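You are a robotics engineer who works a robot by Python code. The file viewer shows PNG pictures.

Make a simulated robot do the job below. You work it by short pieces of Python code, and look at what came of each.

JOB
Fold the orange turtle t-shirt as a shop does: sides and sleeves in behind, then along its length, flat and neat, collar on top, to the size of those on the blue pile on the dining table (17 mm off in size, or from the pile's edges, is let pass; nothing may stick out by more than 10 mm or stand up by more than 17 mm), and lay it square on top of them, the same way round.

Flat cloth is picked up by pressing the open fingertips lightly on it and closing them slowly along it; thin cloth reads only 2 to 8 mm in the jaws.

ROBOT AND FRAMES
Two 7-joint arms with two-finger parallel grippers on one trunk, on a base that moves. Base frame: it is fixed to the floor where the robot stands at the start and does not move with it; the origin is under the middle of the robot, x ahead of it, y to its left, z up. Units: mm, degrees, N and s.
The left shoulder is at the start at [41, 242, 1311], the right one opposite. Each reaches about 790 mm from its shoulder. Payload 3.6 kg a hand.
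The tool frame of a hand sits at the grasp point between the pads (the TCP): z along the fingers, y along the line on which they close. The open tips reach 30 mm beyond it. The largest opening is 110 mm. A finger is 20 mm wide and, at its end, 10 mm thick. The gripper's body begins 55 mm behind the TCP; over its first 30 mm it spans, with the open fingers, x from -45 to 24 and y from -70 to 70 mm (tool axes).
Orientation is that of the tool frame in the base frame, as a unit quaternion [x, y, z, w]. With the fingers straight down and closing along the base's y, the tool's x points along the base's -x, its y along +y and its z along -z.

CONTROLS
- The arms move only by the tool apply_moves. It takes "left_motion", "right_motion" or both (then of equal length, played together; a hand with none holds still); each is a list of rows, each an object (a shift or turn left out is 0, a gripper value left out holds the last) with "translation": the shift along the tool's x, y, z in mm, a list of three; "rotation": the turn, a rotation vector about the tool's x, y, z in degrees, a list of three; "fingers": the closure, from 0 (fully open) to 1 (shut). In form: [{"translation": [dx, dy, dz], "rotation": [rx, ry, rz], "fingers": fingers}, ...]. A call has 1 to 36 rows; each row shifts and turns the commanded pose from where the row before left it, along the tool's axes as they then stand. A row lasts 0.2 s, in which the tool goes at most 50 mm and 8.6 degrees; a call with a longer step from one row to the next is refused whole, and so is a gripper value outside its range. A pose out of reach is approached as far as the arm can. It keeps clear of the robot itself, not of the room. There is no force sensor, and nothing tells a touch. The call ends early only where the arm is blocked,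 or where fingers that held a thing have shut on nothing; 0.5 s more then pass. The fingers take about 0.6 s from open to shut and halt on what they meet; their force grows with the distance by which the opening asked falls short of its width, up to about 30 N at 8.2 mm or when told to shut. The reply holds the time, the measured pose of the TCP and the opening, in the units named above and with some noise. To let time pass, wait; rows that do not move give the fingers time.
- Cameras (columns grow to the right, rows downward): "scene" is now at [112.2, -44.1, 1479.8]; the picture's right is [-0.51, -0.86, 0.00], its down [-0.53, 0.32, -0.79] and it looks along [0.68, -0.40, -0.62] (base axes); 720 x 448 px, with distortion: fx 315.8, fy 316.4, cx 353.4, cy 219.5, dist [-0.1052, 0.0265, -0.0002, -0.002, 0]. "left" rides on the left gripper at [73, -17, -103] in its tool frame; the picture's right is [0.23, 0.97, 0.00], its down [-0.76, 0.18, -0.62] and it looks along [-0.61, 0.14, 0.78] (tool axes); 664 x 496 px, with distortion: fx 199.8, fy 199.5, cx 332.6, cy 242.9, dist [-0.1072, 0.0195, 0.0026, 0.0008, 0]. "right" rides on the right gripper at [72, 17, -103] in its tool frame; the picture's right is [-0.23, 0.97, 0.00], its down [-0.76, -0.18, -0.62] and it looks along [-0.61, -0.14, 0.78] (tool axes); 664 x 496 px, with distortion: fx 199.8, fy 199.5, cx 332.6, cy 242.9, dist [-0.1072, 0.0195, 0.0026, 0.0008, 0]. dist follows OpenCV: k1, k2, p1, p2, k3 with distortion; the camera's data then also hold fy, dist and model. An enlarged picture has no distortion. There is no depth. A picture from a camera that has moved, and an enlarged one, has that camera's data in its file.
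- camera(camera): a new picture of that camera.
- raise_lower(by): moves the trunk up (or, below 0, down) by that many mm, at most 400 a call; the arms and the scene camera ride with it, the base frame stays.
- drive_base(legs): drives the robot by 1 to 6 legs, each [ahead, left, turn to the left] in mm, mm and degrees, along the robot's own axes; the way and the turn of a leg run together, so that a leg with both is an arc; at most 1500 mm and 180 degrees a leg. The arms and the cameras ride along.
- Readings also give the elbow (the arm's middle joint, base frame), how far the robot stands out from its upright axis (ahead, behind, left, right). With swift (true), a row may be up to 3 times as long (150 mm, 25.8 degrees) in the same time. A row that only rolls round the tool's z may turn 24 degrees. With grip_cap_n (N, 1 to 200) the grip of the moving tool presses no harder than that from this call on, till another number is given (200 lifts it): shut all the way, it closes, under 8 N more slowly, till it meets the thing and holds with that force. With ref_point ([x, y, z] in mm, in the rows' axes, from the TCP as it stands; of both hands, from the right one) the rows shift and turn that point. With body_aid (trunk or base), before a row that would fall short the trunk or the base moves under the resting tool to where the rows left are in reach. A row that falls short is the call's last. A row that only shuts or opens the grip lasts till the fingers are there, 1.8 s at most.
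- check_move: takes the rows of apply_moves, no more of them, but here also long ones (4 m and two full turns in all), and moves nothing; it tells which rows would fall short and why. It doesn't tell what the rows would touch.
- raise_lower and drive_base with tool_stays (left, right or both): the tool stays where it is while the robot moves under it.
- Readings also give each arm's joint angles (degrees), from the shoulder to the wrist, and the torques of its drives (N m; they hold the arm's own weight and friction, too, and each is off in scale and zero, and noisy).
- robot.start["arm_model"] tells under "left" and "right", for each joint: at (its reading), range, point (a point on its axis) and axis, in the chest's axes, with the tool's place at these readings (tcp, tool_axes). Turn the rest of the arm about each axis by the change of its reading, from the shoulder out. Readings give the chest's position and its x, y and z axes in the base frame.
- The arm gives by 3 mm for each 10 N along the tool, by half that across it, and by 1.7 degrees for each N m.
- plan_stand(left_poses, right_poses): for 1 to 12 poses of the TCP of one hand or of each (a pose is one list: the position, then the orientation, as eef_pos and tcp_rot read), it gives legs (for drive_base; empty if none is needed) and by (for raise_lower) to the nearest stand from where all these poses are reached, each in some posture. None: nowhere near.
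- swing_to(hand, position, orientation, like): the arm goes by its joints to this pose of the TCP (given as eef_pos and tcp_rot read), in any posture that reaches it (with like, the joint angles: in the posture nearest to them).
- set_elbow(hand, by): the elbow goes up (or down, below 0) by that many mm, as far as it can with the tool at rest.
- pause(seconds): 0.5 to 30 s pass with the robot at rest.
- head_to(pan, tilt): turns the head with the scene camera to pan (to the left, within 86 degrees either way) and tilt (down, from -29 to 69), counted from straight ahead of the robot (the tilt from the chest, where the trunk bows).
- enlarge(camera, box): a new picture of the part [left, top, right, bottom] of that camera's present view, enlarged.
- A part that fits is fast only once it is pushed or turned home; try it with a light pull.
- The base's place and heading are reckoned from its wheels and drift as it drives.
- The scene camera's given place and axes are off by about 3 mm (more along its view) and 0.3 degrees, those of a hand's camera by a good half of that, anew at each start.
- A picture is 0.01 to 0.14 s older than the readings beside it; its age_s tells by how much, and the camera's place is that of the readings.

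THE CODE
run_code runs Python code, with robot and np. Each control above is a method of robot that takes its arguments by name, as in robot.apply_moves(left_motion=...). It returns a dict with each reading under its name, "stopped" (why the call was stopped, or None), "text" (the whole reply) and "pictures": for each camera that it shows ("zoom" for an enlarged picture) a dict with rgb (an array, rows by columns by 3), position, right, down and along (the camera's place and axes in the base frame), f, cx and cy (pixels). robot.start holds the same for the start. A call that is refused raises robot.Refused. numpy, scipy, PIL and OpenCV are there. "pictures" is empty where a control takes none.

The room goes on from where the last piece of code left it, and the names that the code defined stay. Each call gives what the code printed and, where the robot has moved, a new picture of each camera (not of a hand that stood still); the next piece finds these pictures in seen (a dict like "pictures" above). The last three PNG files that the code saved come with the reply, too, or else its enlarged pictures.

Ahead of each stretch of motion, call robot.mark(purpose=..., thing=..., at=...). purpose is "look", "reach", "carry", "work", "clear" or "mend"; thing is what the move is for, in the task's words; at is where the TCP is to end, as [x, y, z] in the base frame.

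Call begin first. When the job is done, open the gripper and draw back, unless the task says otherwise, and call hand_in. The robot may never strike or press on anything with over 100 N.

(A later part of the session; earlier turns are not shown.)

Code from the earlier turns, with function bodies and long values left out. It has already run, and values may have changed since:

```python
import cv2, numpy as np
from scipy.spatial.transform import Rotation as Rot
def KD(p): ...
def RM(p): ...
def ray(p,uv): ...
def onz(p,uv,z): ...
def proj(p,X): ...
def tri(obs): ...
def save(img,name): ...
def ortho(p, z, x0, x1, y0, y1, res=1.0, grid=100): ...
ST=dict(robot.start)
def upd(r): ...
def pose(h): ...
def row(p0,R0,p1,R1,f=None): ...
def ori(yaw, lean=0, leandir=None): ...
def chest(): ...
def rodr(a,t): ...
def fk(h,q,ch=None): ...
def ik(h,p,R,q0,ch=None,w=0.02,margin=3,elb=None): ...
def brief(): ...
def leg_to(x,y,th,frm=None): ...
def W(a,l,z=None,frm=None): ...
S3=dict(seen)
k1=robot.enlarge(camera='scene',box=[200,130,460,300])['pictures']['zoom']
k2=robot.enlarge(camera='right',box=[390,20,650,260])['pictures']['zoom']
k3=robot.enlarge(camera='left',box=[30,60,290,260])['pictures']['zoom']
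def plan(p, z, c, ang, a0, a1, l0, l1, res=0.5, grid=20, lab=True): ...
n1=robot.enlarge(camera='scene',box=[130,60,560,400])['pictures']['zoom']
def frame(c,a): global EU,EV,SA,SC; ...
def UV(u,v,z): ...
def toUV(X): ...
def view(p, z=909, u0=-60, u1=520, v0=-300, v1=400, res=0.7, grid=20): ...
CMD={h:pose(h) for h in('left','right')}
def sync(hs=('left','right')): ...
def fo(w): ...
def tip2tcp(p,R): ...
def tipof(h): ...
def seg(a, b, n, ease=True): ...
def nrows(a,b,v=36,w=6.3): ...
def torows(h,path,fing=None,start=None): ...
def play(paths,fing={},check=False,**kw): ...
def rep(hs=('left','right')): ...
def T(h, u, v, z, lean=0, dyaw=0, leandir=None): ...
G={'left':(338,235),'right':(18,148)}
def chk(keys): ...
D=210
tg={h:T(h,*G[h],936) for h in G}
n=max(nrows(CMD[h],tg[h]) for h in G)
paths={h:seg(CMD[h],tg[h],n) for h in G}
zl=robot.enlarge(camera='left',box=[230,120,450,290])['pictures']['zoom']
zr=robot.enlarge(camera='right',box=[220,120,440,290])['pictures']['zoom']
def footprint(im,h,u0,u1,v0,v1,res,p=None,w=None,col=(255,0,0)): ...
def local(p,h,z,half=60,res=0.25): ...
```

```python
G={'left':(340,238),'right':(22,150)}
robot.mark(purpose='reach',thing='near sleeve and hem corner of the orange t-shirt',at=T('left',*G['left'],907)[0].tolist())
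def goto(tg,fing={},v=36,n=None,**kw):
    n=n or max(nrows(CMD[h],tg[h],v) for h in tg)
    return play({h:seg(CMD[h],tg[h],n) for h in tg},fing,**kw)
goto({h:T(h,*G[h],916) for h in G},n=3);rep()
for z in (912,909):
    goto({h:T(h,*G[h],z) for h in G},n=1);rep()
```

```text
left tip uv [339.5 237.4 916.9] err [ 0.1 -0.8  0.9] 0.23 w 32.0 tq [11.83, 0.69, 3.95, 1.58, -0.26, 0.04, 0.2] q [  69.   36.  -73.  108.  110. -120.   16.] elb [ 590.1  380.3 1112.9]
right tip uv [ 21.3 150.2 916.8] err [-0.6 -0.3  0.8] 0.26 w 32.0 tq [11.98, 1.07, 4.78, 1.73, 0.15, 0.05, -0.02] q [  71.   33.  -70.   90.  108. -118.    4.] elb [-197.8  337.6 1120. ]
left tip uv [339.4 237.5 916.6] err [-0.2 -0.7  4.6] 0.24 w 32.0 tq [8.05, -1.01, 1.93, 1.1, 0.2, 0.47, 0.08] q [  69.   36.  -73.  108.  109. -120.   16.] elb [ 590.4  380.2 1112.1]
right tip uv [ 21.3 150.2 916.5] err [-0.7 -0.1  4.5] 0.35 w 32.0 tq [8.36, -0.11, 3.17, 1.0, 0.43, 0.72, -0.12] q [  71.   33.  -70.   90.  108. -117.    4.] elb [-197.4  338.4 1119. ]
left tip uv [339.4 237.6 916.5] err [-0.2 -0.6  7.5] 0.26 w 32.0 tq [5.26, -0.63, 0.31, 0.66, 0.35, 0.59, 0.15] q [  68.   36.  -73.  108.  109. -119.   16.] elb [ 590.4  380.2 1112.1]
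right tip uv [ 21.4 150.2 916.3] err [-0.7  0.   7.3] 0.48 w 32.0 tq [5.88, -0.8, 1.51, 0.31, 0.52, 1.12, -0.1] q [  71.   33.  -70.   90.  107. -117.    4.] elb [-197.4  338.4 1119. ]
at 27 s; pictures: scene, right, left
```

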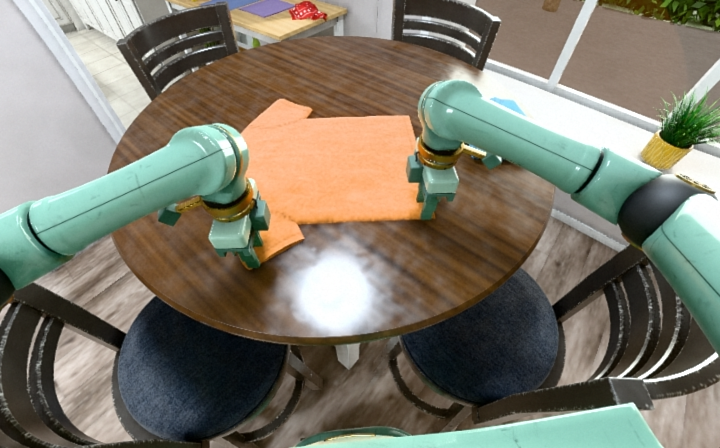

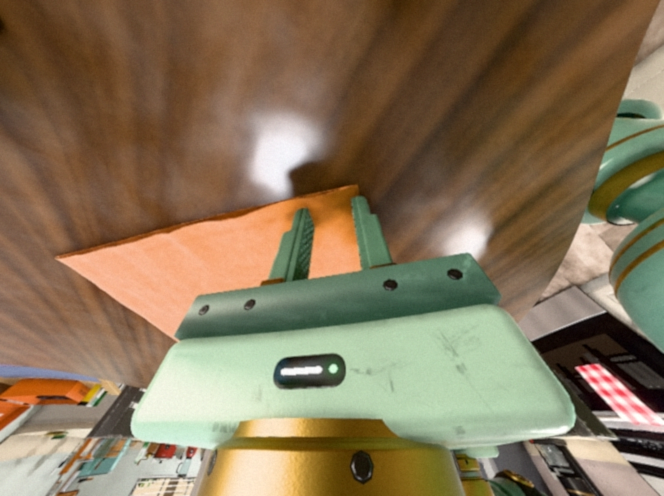

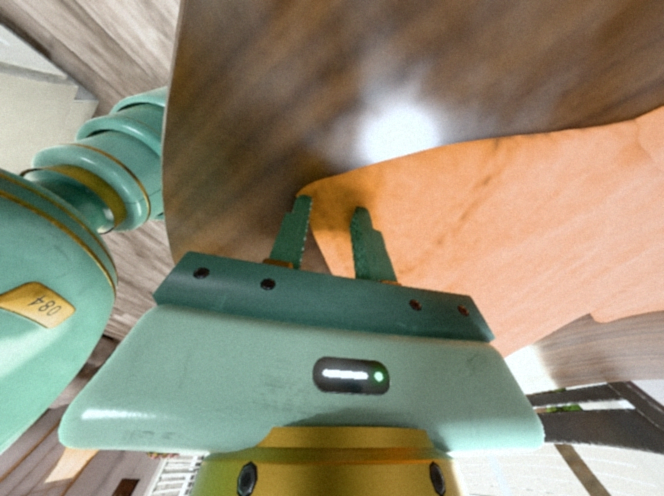

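```python
ZT=916.7
robot.mark(purpose='work',thing='pinch the near side of the orange t-shirt',at=T('left',*G['left'],915)[0].tolist())
goto({h:T(h,*G[h],915) for h in G},n=1);rep()
za=robot.enlarge(camera='left',box=[250,140,420,270])['pictures']['zoom']
zb=robot.enlarge(camera='right',box=[250,140,420,270])['pictures']['zoom']
ws=[28,24,20,16,12,8,4,0,0]
r=play({h:[CMD[h]]*len(ws) for h in G},{h:[fo(w) for w in ws] for h in G});rep()
zl=robot.enlarge(camera='left',box=[250,140,420,270])['pictures']['zoom']
zr=robot.enlarge(camera='right',box=[250,140,420,270])['pictures']['zoom']
save(np.vstack([np.hstack([za['rgb'],zb['rgb']]),np.hstack([zl['rgb'],zr['rgb']])]),'a.png')
```

```text
left tip uv [339.4 237.5 916.9] err [-0.1 -0.8  1.9] 0.14 w 32.0 tq [12.28, -0.27, 2.9, 2.2, 0.18, 0.15, 0.18] q [  69.   36.  -73.  108.  110. -120.   16.] elb [ 591.   379.5 1113.2]
right tip uv [ 21.7 150.1 916.7] err [-0.3  0.   1.7] 0.34 w 32.0 tq [11.45, 0.51, 4.03, 1.52, 0.38, 0.38, -0.01] q [  71.   33.  -70.   90.  108. -118.    4.] elb [-197.9  337.6 1120. ]
left tip uv [339.6 237.8 916.9] err [-0.3 -0.3  1.9] 0.37 w 2.7 tq [10.88, 0.25, 3.49, 1.97, 0.01, 0.19, 0.11] q [  69.   36.  -73.  109.  109. -119.   17.] elb [ 591.   379.5 1113.2]
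right tip uv [ 22.3 149.8 916.7] err [0.3 0.  1.7] 0.16 w 4.0 tq [10.17, 0.66, 3.94, 1.04, 0.18, 0.06, -0.07] q [  71.   33.  -70.   90.  108. -117.    4.] elb [-197.9  337.6 1120. ]
at 30 s; pictures: scene, right, left, a.png
```

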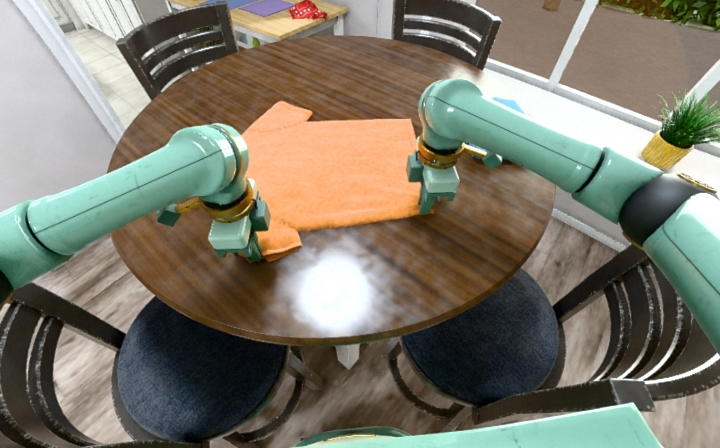

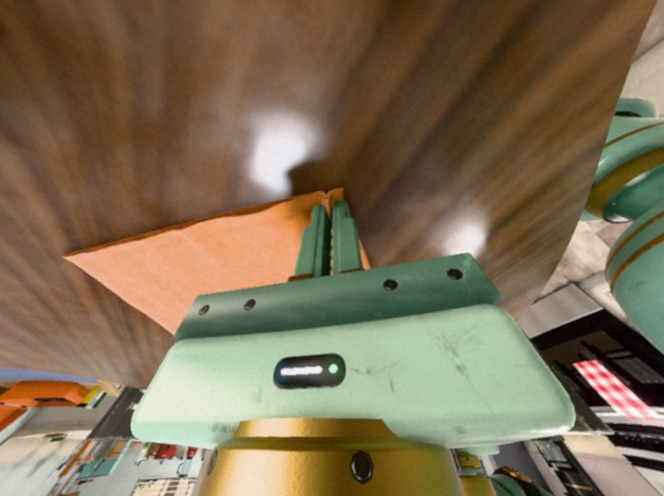

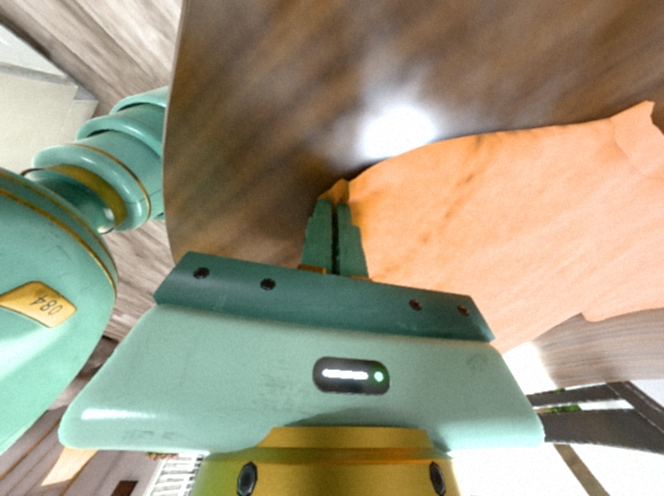

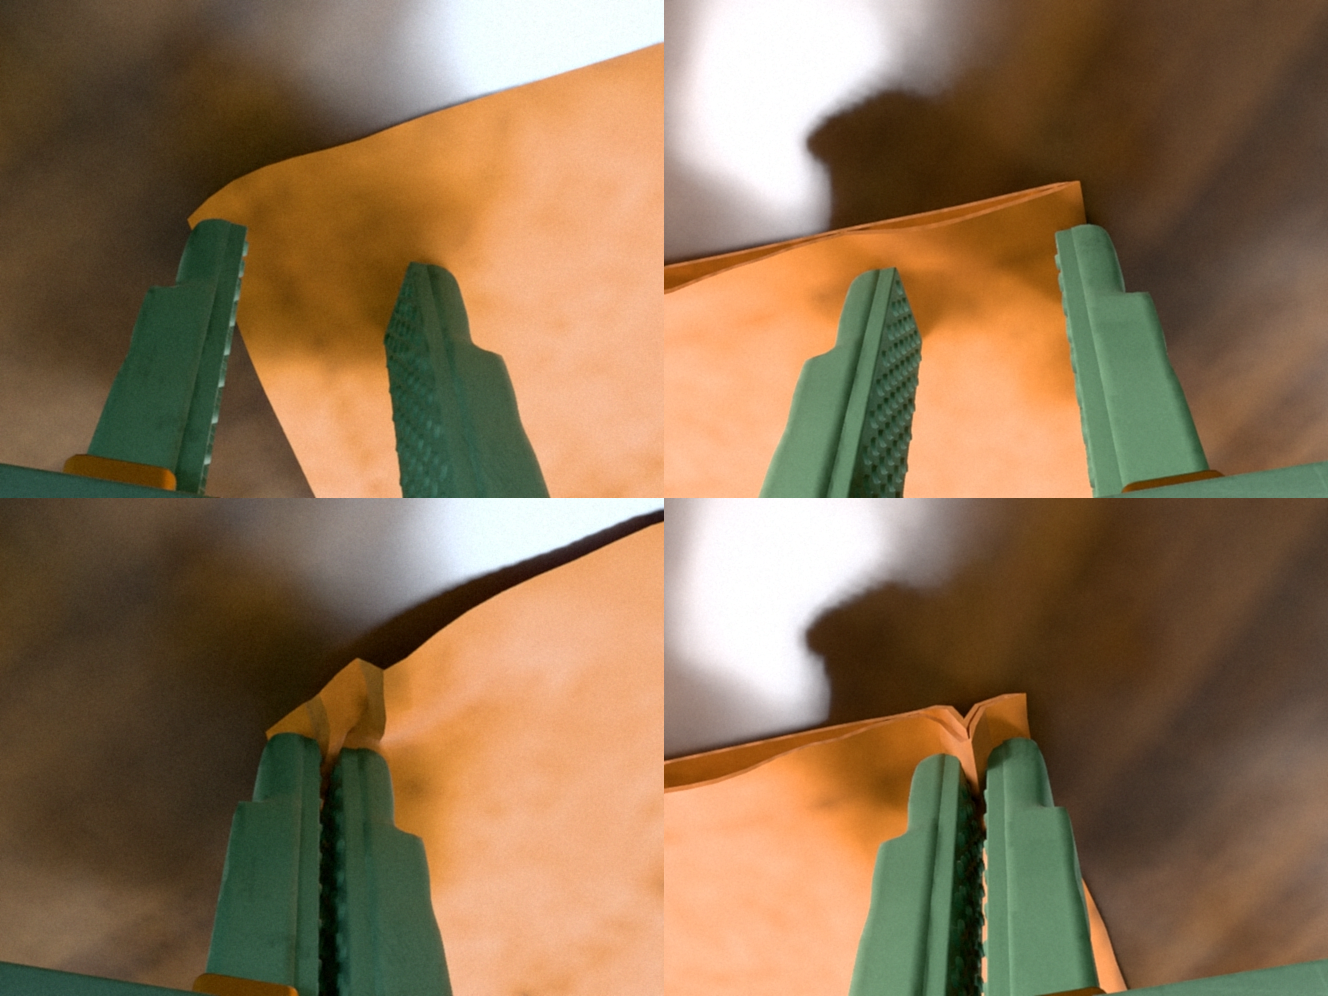

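```python
def sim(h,path,q=None,ch=None):
    q=np.array(ST[h+'_joint angles'] if q is None else q,float);out=[]
    for p,R in path:
        q,e=ik(h,p,R,q,ch,w=0.05);out.append((q,e,fk(h,q,ch)[2]))
    return out
q=sim('left',paths['left'],[87.1,73.1,-71.6,112.8,127.7,-117.9,78.5])[-1];print(q[0],toUV(q[2][3]))
def dragpath(h,start,D,z=935,ln=-14,n=10):
    u,v=G[h];a=T(h,u,v+8,z-8,0)
    return [seg(start,a,2,False)[0],a]+seg(a,T(h,u,v+D,z,ln),n)
for h in G:
    for o in sim(h,dragpath(h,CMD[h],195))[::3]+sim(h,dragpath(h,CMD[h],195))[-1:]: print(h,o[0].round(),round(o[1],1),toUV(o[2][3]))
```

```text
[  71.4   35.4  -72.8  108.4  113.4 -121.7   18.3] [[ 589.4  375.  1123.8]]
left [  70.   36.  -73.  109.  110. -120.   17.] 0.0 [[ 592.9  380.9 1116.3]]
left [  71.   38.  -75.  115.  114. -120.   22.] 0.0 [[ 602.7  384.9 1123.4]]
left [  71.   42.  -79.  126.  119. -120.   31.] 0.0 [[ 617.1  394.3 1128.8]]
left [  71.   44.  -82.  135.  123. -119.   38.] 0.0 [[ 625.9  401.8 1129.9]]
left [  71.   44.  -84.  139.  123. -118.   42.] 0.0 [[ 627.8  404.3 1128.6]]
right [  71.   33.  -70.   91.  109. -118.    5.] 0.0 [[-199.8  339.  1122.1]]
right [  72.   36.  -72.   98.  114. -119.   11.] 0.0 [[-213.8  344.5 1128.3]]
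right [  73.   41.  -75.  110.  120. -120.   20.] 0.0 [[-235.5  356.2 1134.6]]
right [  73.   45.  -79.  121.  125. -119.   28.] 0.0 [[-251.3  366.8 1138.5]]
right [  73.   46.  -80.  125.  126. -118.   31.] 0.0 [[-256.3  370.8 1139. ]]
at 30 s; pictures: none, as the robot has not moved
```

```python
paths={h:dragpath(h,CMD[h],196,n=12) for h in G}
robot.mark(purpose='work',thing='draw the orange t-shirt nearer',at=paths['left'][-1][0].tolist())
r=play(paths);rep()
n2=robot.enlarge(camera='scene',box=[150,130,530,420])['pictures']['zoom']
save(view(n2,918,-100,560,-100,480,0.7,50),'s.png')
```

```text
left tip uv [339.9 434.2 935.3] err [-0.2 -0.1  0.3] 0.34 w 2.5 tq [10.59, 0.6, 4.03, 1.77, 0.25, 0.28, 0.08] q [  70.   44.  -83.  140.  124. -118.   42.] elb [ 626.4  403.8 1126.8]
right tip uv [ 22.3 346.5 934.5] err [-0.   0.6 -0.5] 0.31 w 3.8 tq [10.38, 1.06, 5.25, 1.33, 0.38, 0.08, -0.06] q [  72.   46.  -79.  126.  127. -119.   32.] elb [-255.3  371.3 1135.8]
at 34 s; pictures: scene, right, left, s.png
```

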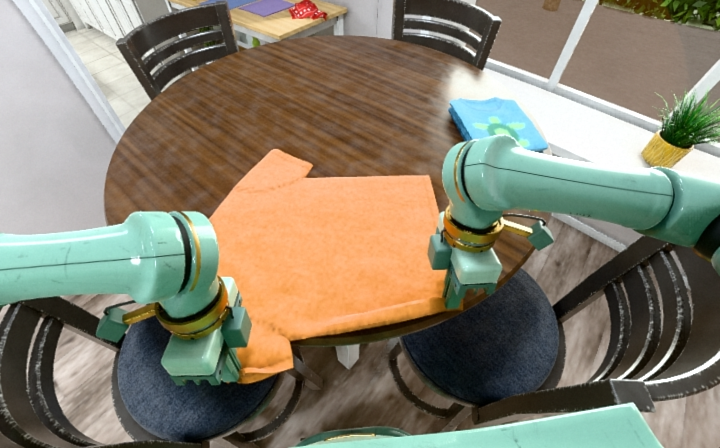

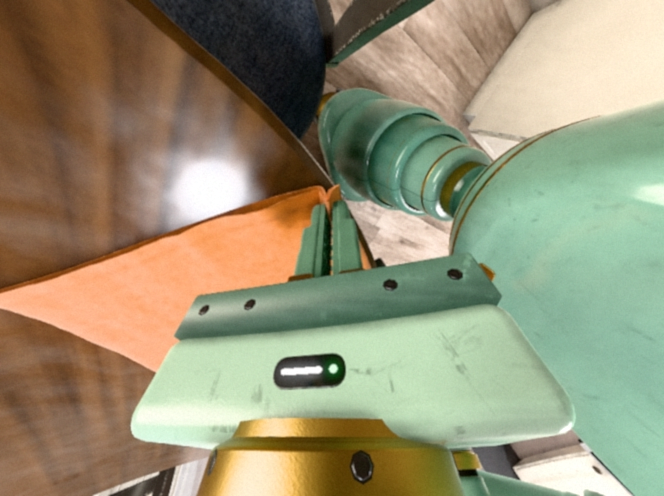

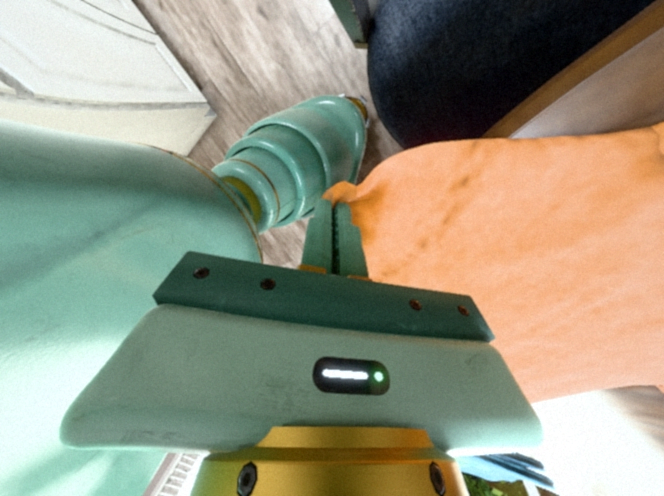

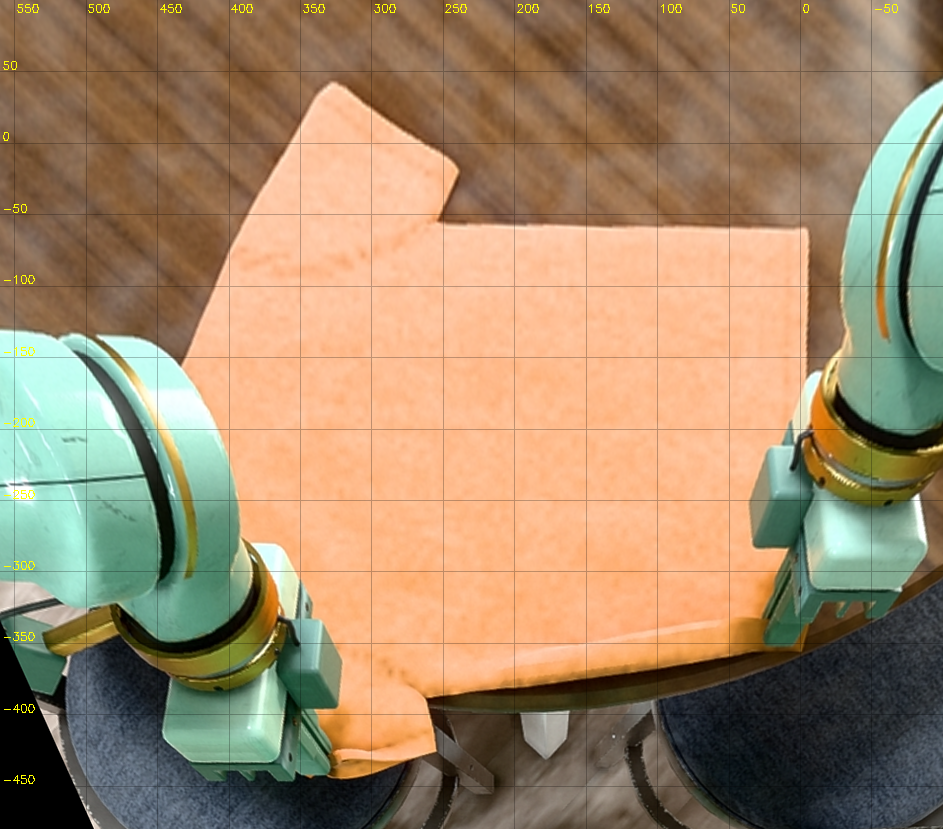

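```python
HIST=[dict(seen)]
a=robot.enlarge(camera='right',box=[0,150,360,400])['pictures']['zoom']
b=robot.enlarge(camera='left',box=[320,90,664,420])['pictures']['zoom']
save(np.hstack([view(seen['right'],917,-40,160,20,400,0.5,20),view(seen['left'],917,260,500,20,400,0.5,20)]),'a.png')
def handcam(h,P):
    p,R=P;c=dict(seen[h]);p0,R0=pose(h);d=R*R0.inv()
    c['position']=p+d.apply(np.array(c['position'])-p0)
    for k in('right','down','along'): c[k]=d.apply(c[k])
    return c
c=handcam('right',T('right',17.9,147.7,934.4));print(toUV(onz(c,[(77,252),(359,178)],916)))
c=handcam('right',T('right',21.4,150.2,916.3));print(toUV(onz(c,[(55,257),(357,185)],916)))
c=handcam('left',T('left',337.5,234.7,935.2));print(toUV(onz(c,[(296,184),(632,100),(590,312),(581,303)],918)))
print(toUV(onz(n1,[(473,209),(441,80),(236,272),(191,166),(206,124),(280,58),(311,83),(302,216)],918)))
print(toUV(onz(k1,[(587,320),(540,82),(214,430),(125,243),(143,166),(262,39),(320,88),(307,333)],918)))
```

```text
[[   5.7 -158.6  916. ]
 [   4.8  170.9  916. ]]
[[   1.5 -149.6  916. ]
 [   5.9  170.4  916. ]]
[[ 343.5  264.8  918. ]
 [ 458.4   55.4  918. ]
 [ 247.8 -223.3  918. ]
 [ 264.5 -178.1  918. ]]
[[   3.8  176.5  918. ]
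 [  -1.6 -157.9  918. ]
 [ 343.6  267.4  918. ]
 [ 450.2   64.4  918. ]
 [ 447.9  -42.   918. ]
 [ 333.9 -256.2  918. ]
 [ 262.6 -160.3  918. ]
 [ 260.9  177.3  918. ]]
[[   2.1  174.5  918. ]
 [   0.4 -157.   918. ]
 [ 338.1  268.2  918. ]
 [ 449.2   62.   918. ]
 [ 448.3  -43.2  918. ]
 [ 335.3 -253.1  918. ]
 [ 260.5 -159.1  918. ]
 [ 262.8  175.9  918. ]]
at 34 s; pictures: a.png
```

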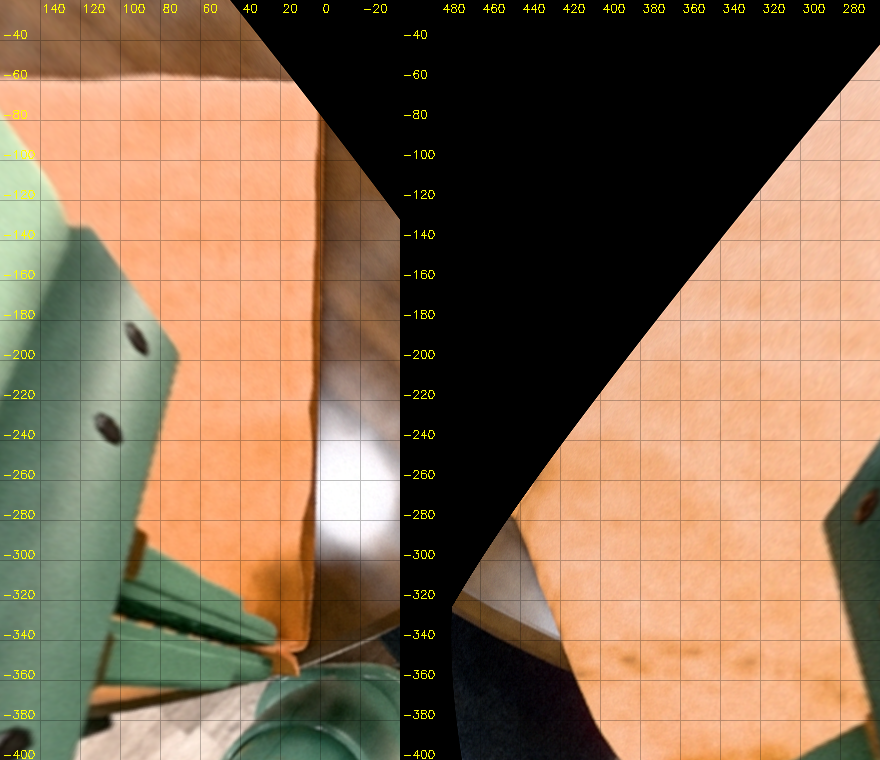

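```python
def arc(h,u0,u1,vh,a0,r0,r1,zend,l0,l1,n,sgn=1,z0=916,top=None,dy0=0,dy1=0):
    # sgn=+1: from the near side over to the far side
    out=[];a1=180-np.degrees(np.arctan2(zend-z0,r1));R1=np.hypot(r1,zend-z0)
    for i in range(1,n+1):
        t=i/n;t=0.5*t+0.5*(0.5-0.5*np.cos(np.pi*t));a=np.radians(a0+(a1-a0)*t);rr=r0+(R1-r0)*t
        out.append(T(h,u0+(u1-u0)*t,vh+sgn*rr*np.cos(a),z0+rr*np.sin(a)*(1 if top is None else 1-(1-top)*np.sin(np.pi*t)),l0+(l1-l0)*t,dy0+(dy1-dy0)*t))
    return out
n=16
paths={'left':arc('left',340,339,310,8.7,125.5,115,932,-14,-35,n,top=0.95),'right':arc('right',22,21,312,28,39,28,932,-14,-38,n)}
print(play(paths,check=True))
robot.mark(purpose='work',thing='fold the near side and sleeve of the orange t-shirt in',at=paths['left'][-1][0].tolist())
r=play(paths);rep()
n2=robot.enlarge(camera='scene',box=[150,130,530,420])['pictures']['zoom']
save(view(n2,920,-100,560,-100,400,0.7,25),'s.png')
```

```text
every row is in reach
left tip uv [338.2 194.6 931.1] err [-0.4 -0.9 -1. ] 0.28 w 2.5 tq [18.0, -1.01, 4.25, 1.15, 0.08, 0.16, 0.17] q [  82.   14.  -86.   51.  156. -144.    4.] elb [ 478.3  317.  1157.1]
right tip uv [ 21.  283.5 931.5] err [ 0.3 -0.5 -0.5] 0.18 w 3.8 tq [12.89, 1.15, 6.17, 1.33, 0.46, 0.23, -0.02] q [  78.   34.  -86.   88.  155. -132.   17.] elb [-201.4  330.1 1145. ]
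at 38 s; pictures: scene, right, left, s.png
```

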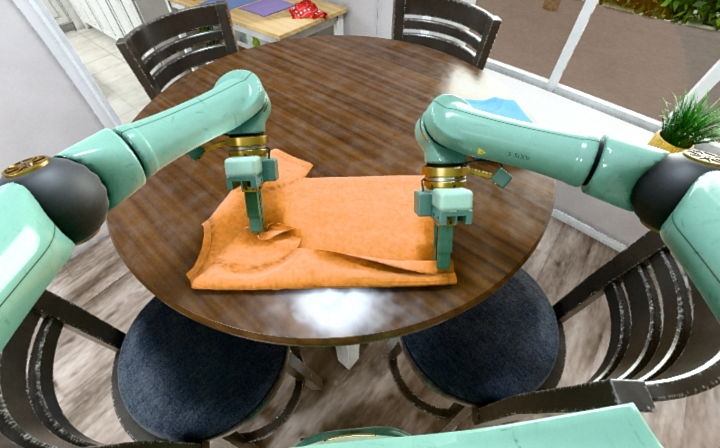

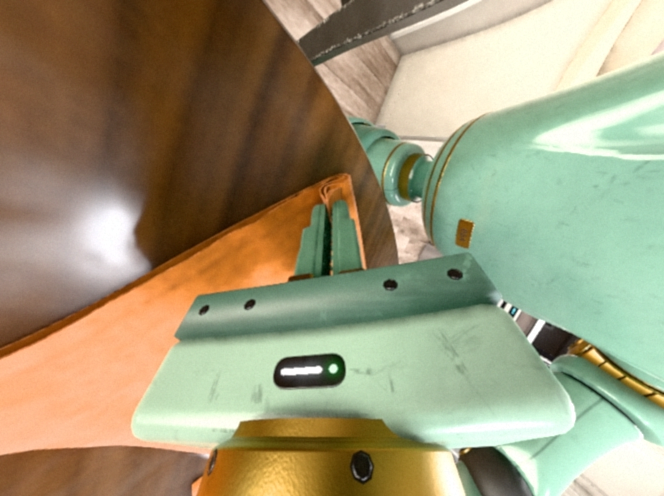

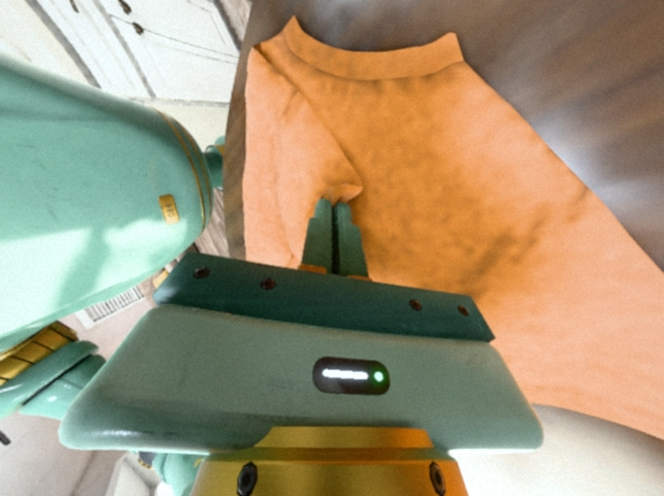

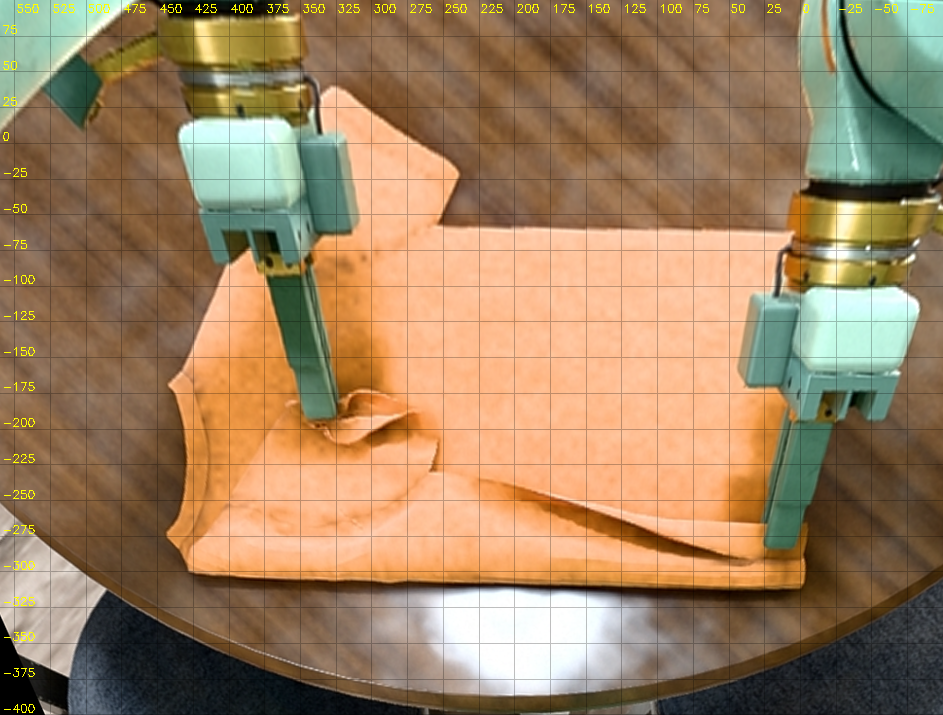

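```python
robot.mark(purpose='work',thing='lay the near side of the orange t-shirt down',at=T('left',339,207,932,-35)[0].tolist())
goto({'left':T('left',339,207,932,-35),'right':T('right',21,289,931,-38)},n=3)
robot.mark(purpose='clear',thing='near side of the orange t-shirt',at=T('left',339,165,975,-25)[0].tolist())
A={'left':T('left',339,205,938,-35),'right':T('right',21,287,937,-38)}
B={'left':T('left',339,178,945,-35),'right':T('right',21,260,944,-38)}
C={'left':T('left',339,150,985,-25),'right':T('right',21,225,985,-25)}
paths={h:seg(CMD[h],A[h],3,False)+[A[h]]+seg(A[h],B[h],3,False)+seg(B[h],C[h],3,False) for h in A}
r=play(paths,{h:[fo(w) for w in (12,20,26,26,26,26,26,30,32,32)] for h in A});rep()
n2=robot.enlarge(camera='scene',box=[150,130,530,420])['pictures']['zoom']
save(view(n2,920,-100,560,-100,400,0.7,25),'s.png')
```

```text
left tip uv [338.6 149.7 984.2] err [ 0.  -0.6 -0.9] 0.23 w 32.6 tq [19.24, -1.62, 4.05, 1.0, 0.09, 0.1, 0.19] q [  89.   13.  -83.   50.  151. -142.    2.] elb [ 476.9  310.4 1192.1]
right tip uv [ 21.3 224.6 984.2] err [ 0.6 -0.1 -0.8] 0.16 w 32.8 tq [13.33, 0.71, 6.17, 0.35, 0.33, 0.13, -0.06] q [  85.   33.  -81.   87.  151. -134.   18.] elb [-198.9  320.4 1180.1]
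at 42 s; pictures: scene, right, left, s.png
```

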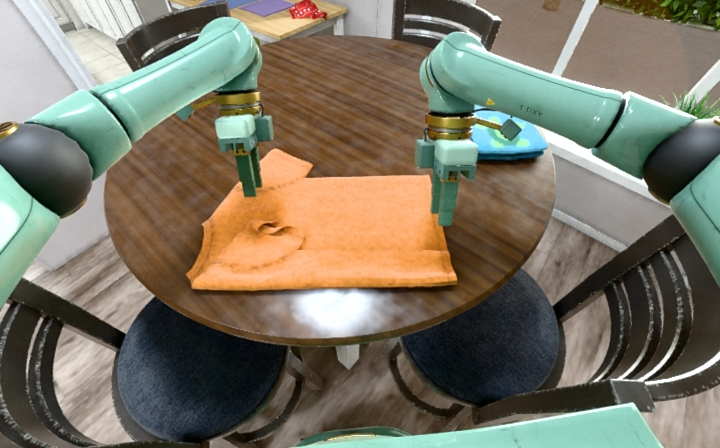

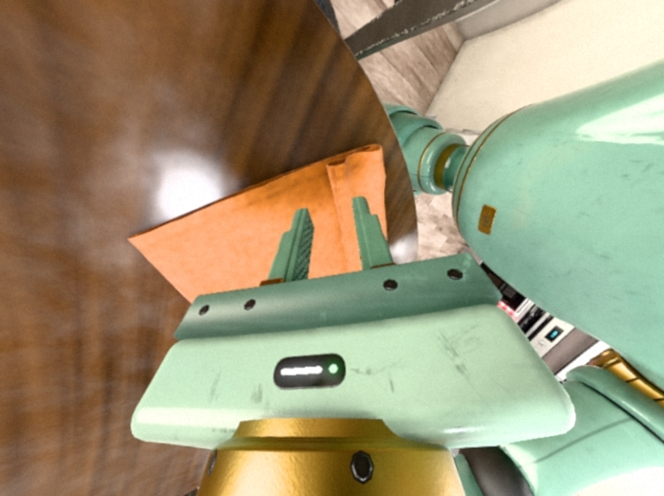

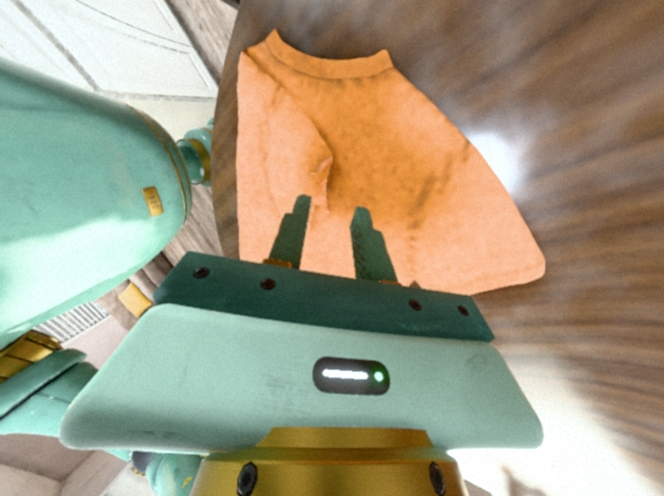

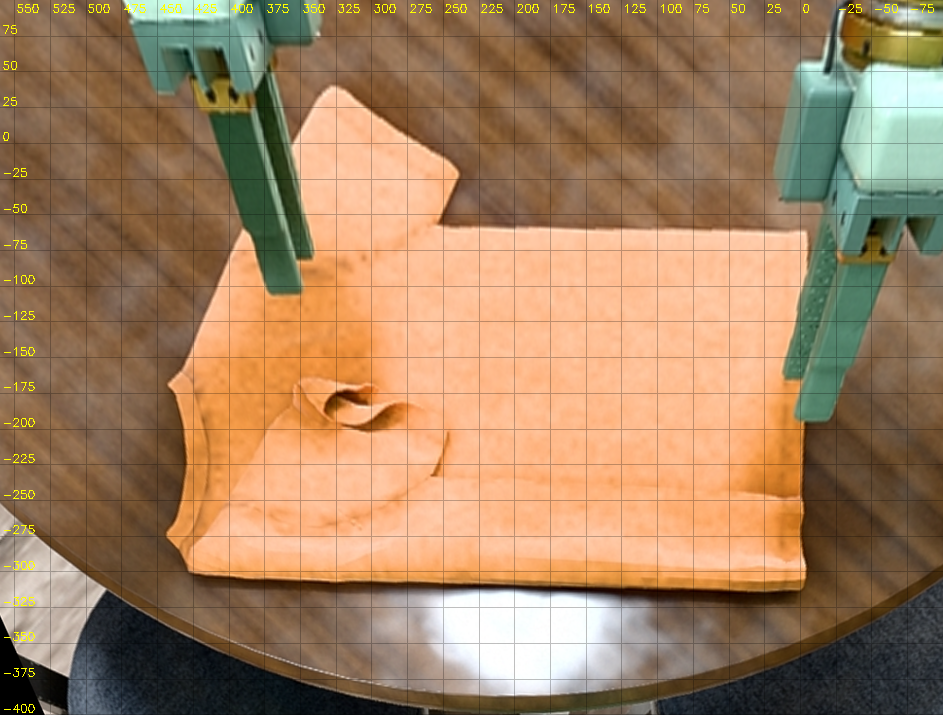

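```python
HIST.append(dict(seen))
c1=robot.enlarge(camera='scene',box=[230,200,320,265])['pictures']['zoom']
c2=robot.enlarge(camera='left',box=[270,120,390,225])['pictures']['zoom']
c3=robot.enlarge(camera='right',box=[300,125,410,205])['pictures']['zoom']
```

```text
at 42 s; pictures: 085_zoom.png, 086_zoom.png, 087_zoom.png
```

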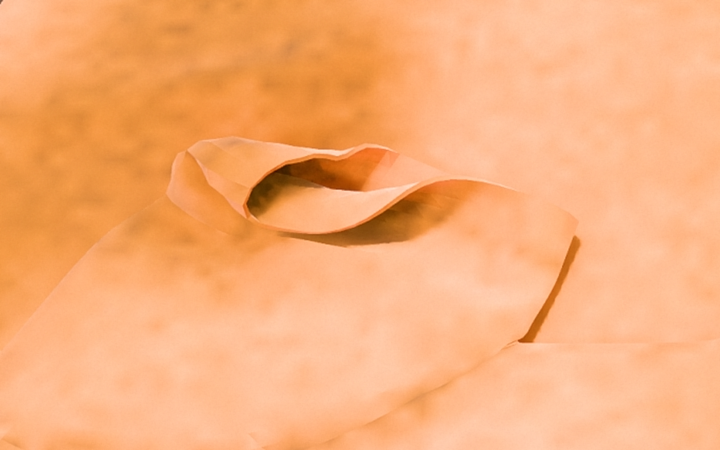

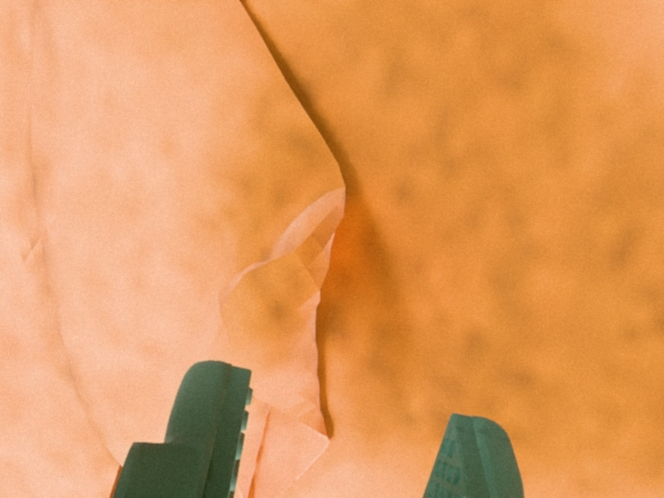

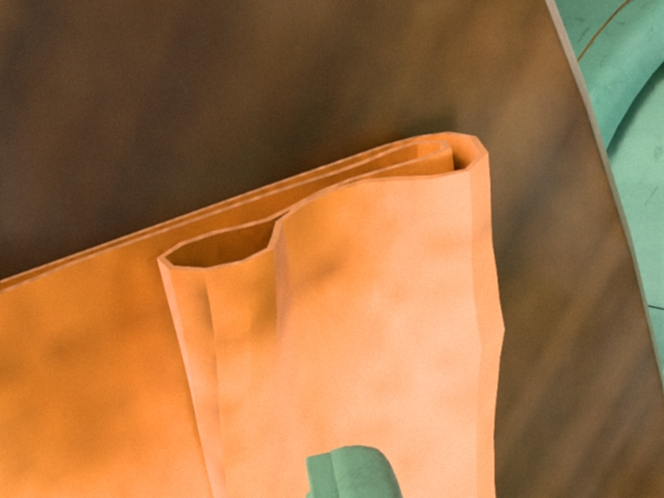

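```python
for a,b in (((247,210),(222,297)),((365,146),(328,437)),((186,151),(343,188)),((168,195),(345,188))):
    X,e=tri([(c1,a),(c2,b)]);print(toUV(X),e)
for a,b in (((168,384-0),None),): pass
s=seen['scene'];l=seen['left']
k=robot.enlarge(camera='scene',box=[170,190,290,300])['pictures']['zoom']
k2_=robot.enlarge(camera='left',box=[220,10,410,150])['pictures']['zoom']
```

```text
[[328.1 201.3 935.4]] [1.0, 1.0]
[[301.5 172.3 924.9]] [1.3, 1.3]
[[353.9 178.2 927.9]] [6.2, 6.2]
[[355.7 183.4 919. ]] [1.5, 1.5]
at 42 s; pictures: 088_zoom.png, 089_zoom.png
```

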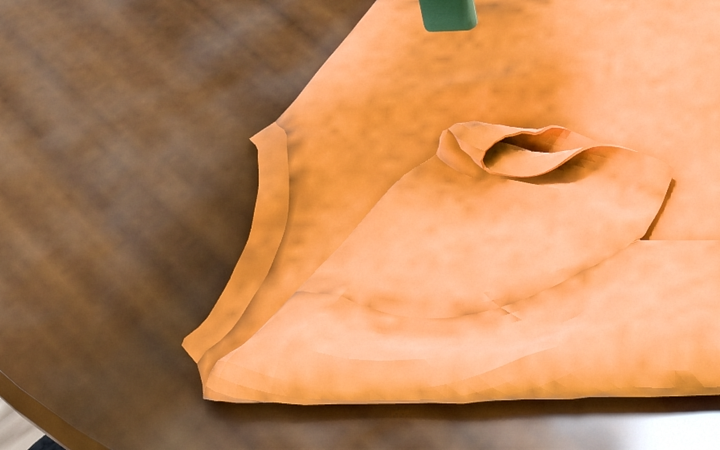

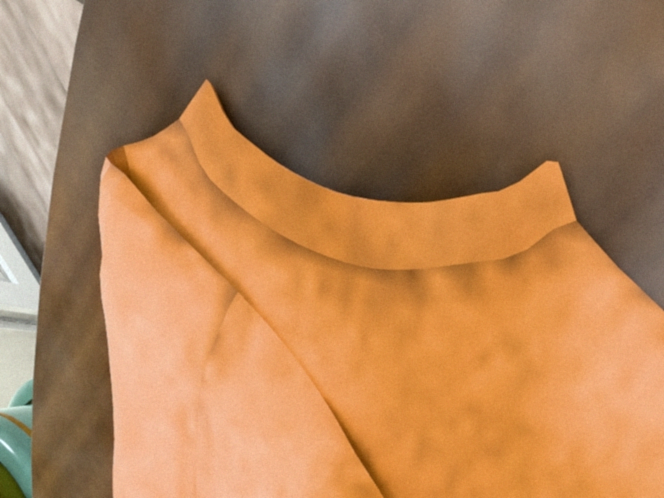

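```python
h='left'
k0=T(h,326,240,950,0);k1_=T(h,326,240,927,0);k2p=T(h,328,150,925.5,0);k3p=T(h,328,120,955,0)
path=seg(CMD[h],k0,5)+seg(k0,k1_,2)+seg(k1_,k2p,8,False)+seg(k2p,k3p,2,False)
robot.mark(purpose='mend',thing='curled cuff of the orange t-shirt',at=k3p[0].tolist())
r=play({h:path});rep([h])
n2=robot.enlarge(camera='scene',box=[150,130,530,420])['pictures']['zoom']
save(view(n2,920,-100,560,-100,400,0.7,25),'s.png')
```

```text
left tip uv [327.6 120.1 953.7] err [-0.3 -0.2 -1.3] 0.4 w 32.6 tq [17.06, -1.09, 5.12, 2.01, -0.21, 0.2, 0.17] q [  80.   22.  -74.   76.  113. -118.   -2.] elb [ 524.7  331.2 1154.2]
at 46 s; pictures: scene, left, s.png
```

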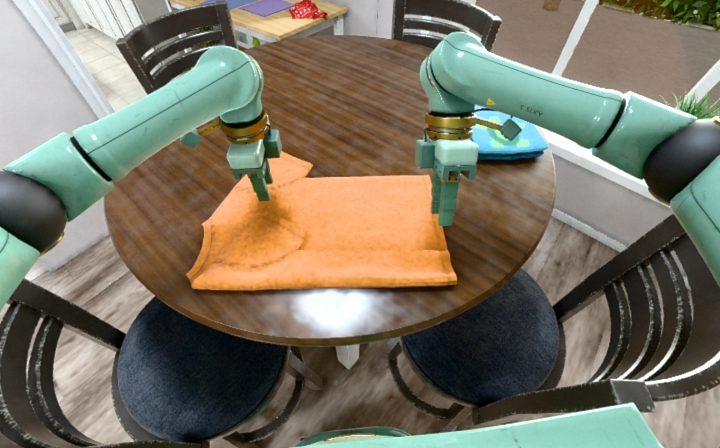

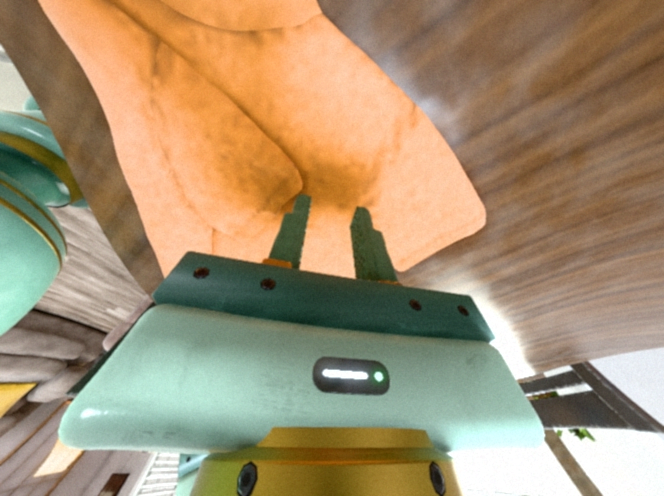

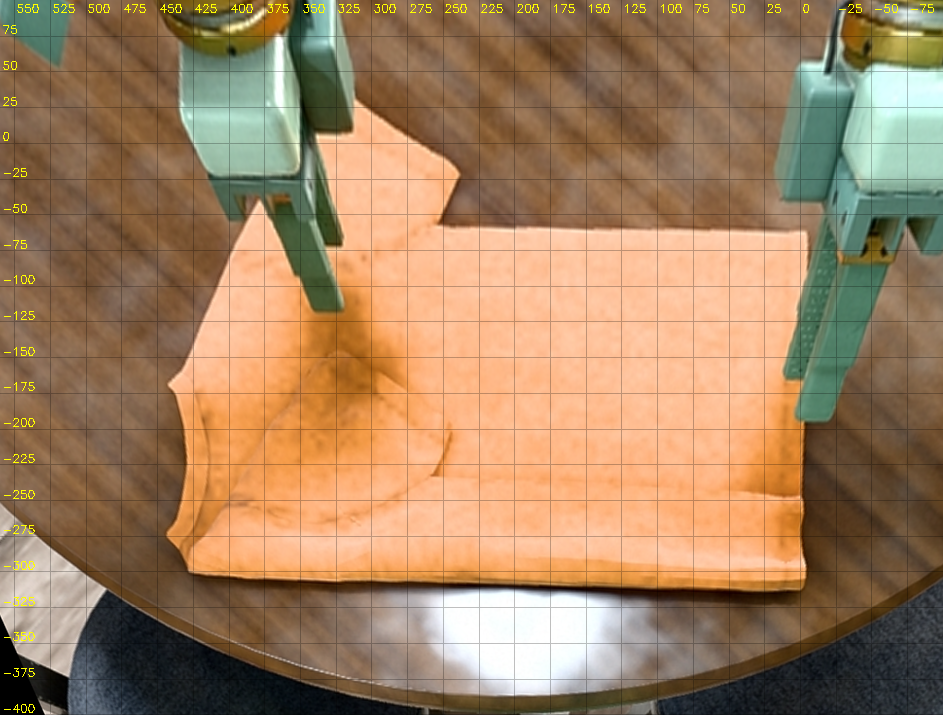

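```python
def onu(p,uv,u):
    d=ray(p,uv);o=np.array(p['position'],float);t=(u-toUV(o)[0,0])/(d@EU);return toUV(o+d*t[:,None])
p=HIST[0]['left'];print('chest silhouette',onu(p,[(60,135),(150,147),(215,180),(250,215),(262,250)],183))
print('column',onu(p,[(265,228),(300,220),(335,195),(362,150),(367,110)],183))
p=HIST[1]['right'];print('chest silhouette',onu(p,[(600,105),(520,112),(475,145),(453,200),(470,255),(520,310)],183))
def chest_at(z,base=None):
    x0,y0,t=base or ST['robot x, y, heading']
    zs=[1411.4,1311.6,1231.5];fx=np.polyfit(zs,[8.0,21.2,39.3],2);ft=np.polyfit(zs,[1.2,3.4,6.33],2)
    R=Rot.from_euler('ZY',[t,np.polyval(ft,z)],degrees=True).as_matrix()
    return W(np.polyval(fx,z),2.5,z,(x0,y0,t)),R
print(chest_at(1231.5),chest(),chest_at(1170))
for z,base in((1170,None),(1190,(*W(20,-8),-55)),(1231,(*W(20,-8),-57))):
    ch=chest_at(z,base)
    for nm,h,P in(('cuff','left',T('left',326,-14,915)),('hemF','right',T('right',18,85,915)),('len','left',T('left',20,150,918,0,-90)),('len','right',T('right',425,288,930,0,-90))):
        q,e=ik(h,*P,ST[h+'_joint angles'],ch,w=0.03);print(z,nm,h,q.round(),round(e,1),toUV(fk(h,q,ch)[2][3]))
```

```text
chest silhouette [[ 183.  1272.8  701. ]
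 [ 183.  1071.2  608.2]
 [ 183.   765.3  682.6]
 [ 183.   609.9  771. ]
 [ 183.   538.5  849.3]]
column [[   183.     564.     793.8]
 [   183.     518.5    731.7]
 [   183.     483.5    559.1]
 [   183.     493.7   -160.7]
 [   183.    1500.9 -10632.7]]
chest silhouette [[ 183.  1504.6  753.6]
 [ 183.  1435.4  520.8]
 [ 183.   876.9  668.7]
 [ 183.   527.9  861.3]
 [ 183.   414.6  986. ]
 [ 183.   382.1 1078.2]]
(array([ 476.6,  -90.1, 1231.5]), array([[ 0.6,  0.8,  0.1],
       [-0.8,  0.6, -0.1],
       [-0.1,  0. ,  1. ]])) (array([ 470.8,  -95.4, 1231.8]), array([[ 0.6,  0.8,  0.1],
       [-0.8,  0.6, -0.1],
       [-0.1, -0. ,  1. ]])) (array([ 488.5, -104.1, 1170. ]), array([[ 0.6,  0.8,  0.1],
       [-0.8,  0.6, -0.1],
       [-0.2,  0. ,  1. ]]))
1170 cuff left [  95.   -7.  -75.   11.  106. -103.  -42.] 12.9 [[ 378.4  290.  1150.3]]
1170 hemF right [  84.   30.  -71.   78.  117. -121.   -1.] 0.0 [[-174.   299.2 1102.6]]
1170 len left [ 95. -20. -90.  48. 116. -99. -83.] 26.6 [[ 306.7  311.3 1146.5]]
1170 len right [  96.  -20.  -90.   71.  116. -100.  124.] 29.8 [[  91.6  303.2 1150.1]]
1190 cuff left [  87.   12.  -71.   39.  107. -112.  -26.] 0.1 [[ 436.9  253.6 1136.5]]
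1190 hemF right [  83.   22.  -74.   74.  113. -117.   -4.] 0.0 [[-171.8  302.7 1116.1]]
1190 len left [  83.  -19.  -73.   47.  104. -118.  -74.] 0.1 [[ 272.1  291.7 1121.4]]
1190 len right [ 89. -20. -90.  77. 107. -92. 121.] 56.8 [[  51.7  302.2 1143.7]]
1231 cuff left [  83.   11.  -73.   31.  104. -104.  -33.] 0.1 [[ 418.8  258.8 1164.8]]
1231 hemF right [  80.   16.  -80.   64.  108. -108.  -14.] 0.0 [[-152.6  318.3 1150.2]]
1231 len left [  79.  -18.  -76.   43.  100. -110.  -81.] 0.1 [[ 267.2  300.6 1148.6]]
1231 len right [ 79. -20. -90.  75.  98. -90. 116.] 64.9 [[  41.7  328.1 1144.4]]
at 46 s; pictures: none, as the robot has not moved
```

```python
def dens(P,n=8): return np.vstack([np.linspace(a,b,n) for a,b in zip(P[:-1],P[1:])])
CHA=dens(onz(S3['scene'],[(614,250),(630,290),(630,330),(605,365),(570,381),(537,384)],1020))
CHB=dens(onz(S3['scene'],[(46,283),(28,320),(21,360),(30,400),(52,432)],1020));CHB=np.vstack([CHB,dens(np.array([CHB[-1],[790,60,1020]]))])
print(toUV(CHA[::8]),toUV(CHB[::8]))
def clear(pts,tcp=None):
    S=np.vstack([np.linspace(pts[1],pts[3],8),np.linspace(pts[3],pts[5],8)])
    C=np.vstack([CHA,CHB]);return np.linalg.norm(S[:,None]-C[None],axis=2).min()
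BASE2=(*W(25,-8),-50.5);ch=chest_at(1175,BASE2)
GF={'left':(326,-14),'right':(16,85)}
for h,vh,r0 in(('left',133,133),('right',139,38)):
    q0=ik(h,*CMD[h],ST[h+'_joint angles'],ch,w=0.05)[0]
    path=seg(CMD[h],T(h,*GF[h],915),6)+arc(h,GF[h][0],GF[h][0],vh,5,r0,r0-15,935,0,30,8,sgn=-1)+[T(h,GF[h][0],vh+r0+50,930,0)]
    for o in sim(h,path,q0,ch)[5::3]: print(h,o[0].round(),round(o[1],1),toUV(o[2][3]),round(clear(o[2])))
```

```text
[[-409.   259.9 1020. ]
 [-390.7  353.6 1020. ]
 [-343.3  430.6 1020. ]
 [-261.9  484.5 1020. ]
 [-187.1  502.7 1020. ]] [[ 785.6  281.4 1020. ]
 [ 778.4  358.7 1020. ]
 [ 747.9  430.7 1020. ]
 [ 694.6  493.2 1020. ]
 [ 634.2  537.7 1020. ]]
left [  91.    3.  -72.   31.  107. -112.  -29.] 0.1 [[ 419.7  260.2 1136.2]] 182
left [  99.   28.  -77.   87.  122. -120.    8.] 0.0 [[ 548.6  284.8 1181. ]] 177
left [  99.   42.  -84.  137.  110. -117.   41.] 0.0 [[ 614.4  323.9 1175.4]] 169
left [  93.   42.  -89.  137.  121. -111.   40.] 0.0 [[ 615.3  326.  1145.8]] 161
right [  80.   30.  -68.   85.  116. -125.    5.] 0.0 [[-188.2  285.6 1092. ]] 132
right [  80.   38.  -68.  105.  111. -123.   15.] 0.0 [[-225.   304.  1098.1]] 131
right [  75.   44.  -68.  125.   96. -120.   25.] 0.0 [[-252.8  328.9 1083.9]] 121
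right [  82.   45.  -75.  122.  124. -123.   29.] 0.1 [[-254.4  322.  1109.5]] 133
at 46 s; pictures: none, as the robot has not moved
```

```python
robot.mark(purpose='reach',thing='far sleeve and hem corner of the orange t-shirt',at=T('left',*GF['left'],940)[0].tolist())
r=upd(robot.drive_base(legs=[[25,-8,-0.8]],tool_stays='both'));print(r['stopped'],ST['robot x, y, heading'])
r=upd(robot.raise_lower(by=-56,tool_stays='both'));print(r['stopped'],ST['chest position'],ST['chest axes'])
rep()
n2=robot.enlarge(camera='scene',box=[130,110,550,420])['pictures']['zoom']
save(view(n2,920,-100,560,-100,400,0.7,25),'s.png')
```

```text
None [450.4, -86.7, -50.2]
None [491.3, -132.7, 1177.7] [[0.6296, -0.761, -0.1563], [0.7705, 0.6375, 0.0], [0.0996, -0.1204, 0.9877]]
left tip uv [327.6 119.8 954. ] err [-0.2 -0.4 -1. ] 0.24 w 32.6 tq [15.9, -0.89, 6.3, 1.18, -0.2, 0.17, 0.1] q [  88.   30.  -75.   92.  124. -124.   12.] elb [ 554.1  293.9 1129.1]
right tip uv [ 21.  224.5 984.1] err [ 0.4 -0.3 -0.9] 0.24 w 32.8 tq [12.73, -0.22, 6.56, 0.01, 0.27, 0.23, -0.08] q [  95.   36.  -84.   98.  160. -134.   27.] elb [-222.4  287.  1161.1]
at 48 s; pictures: scene, s.png
```

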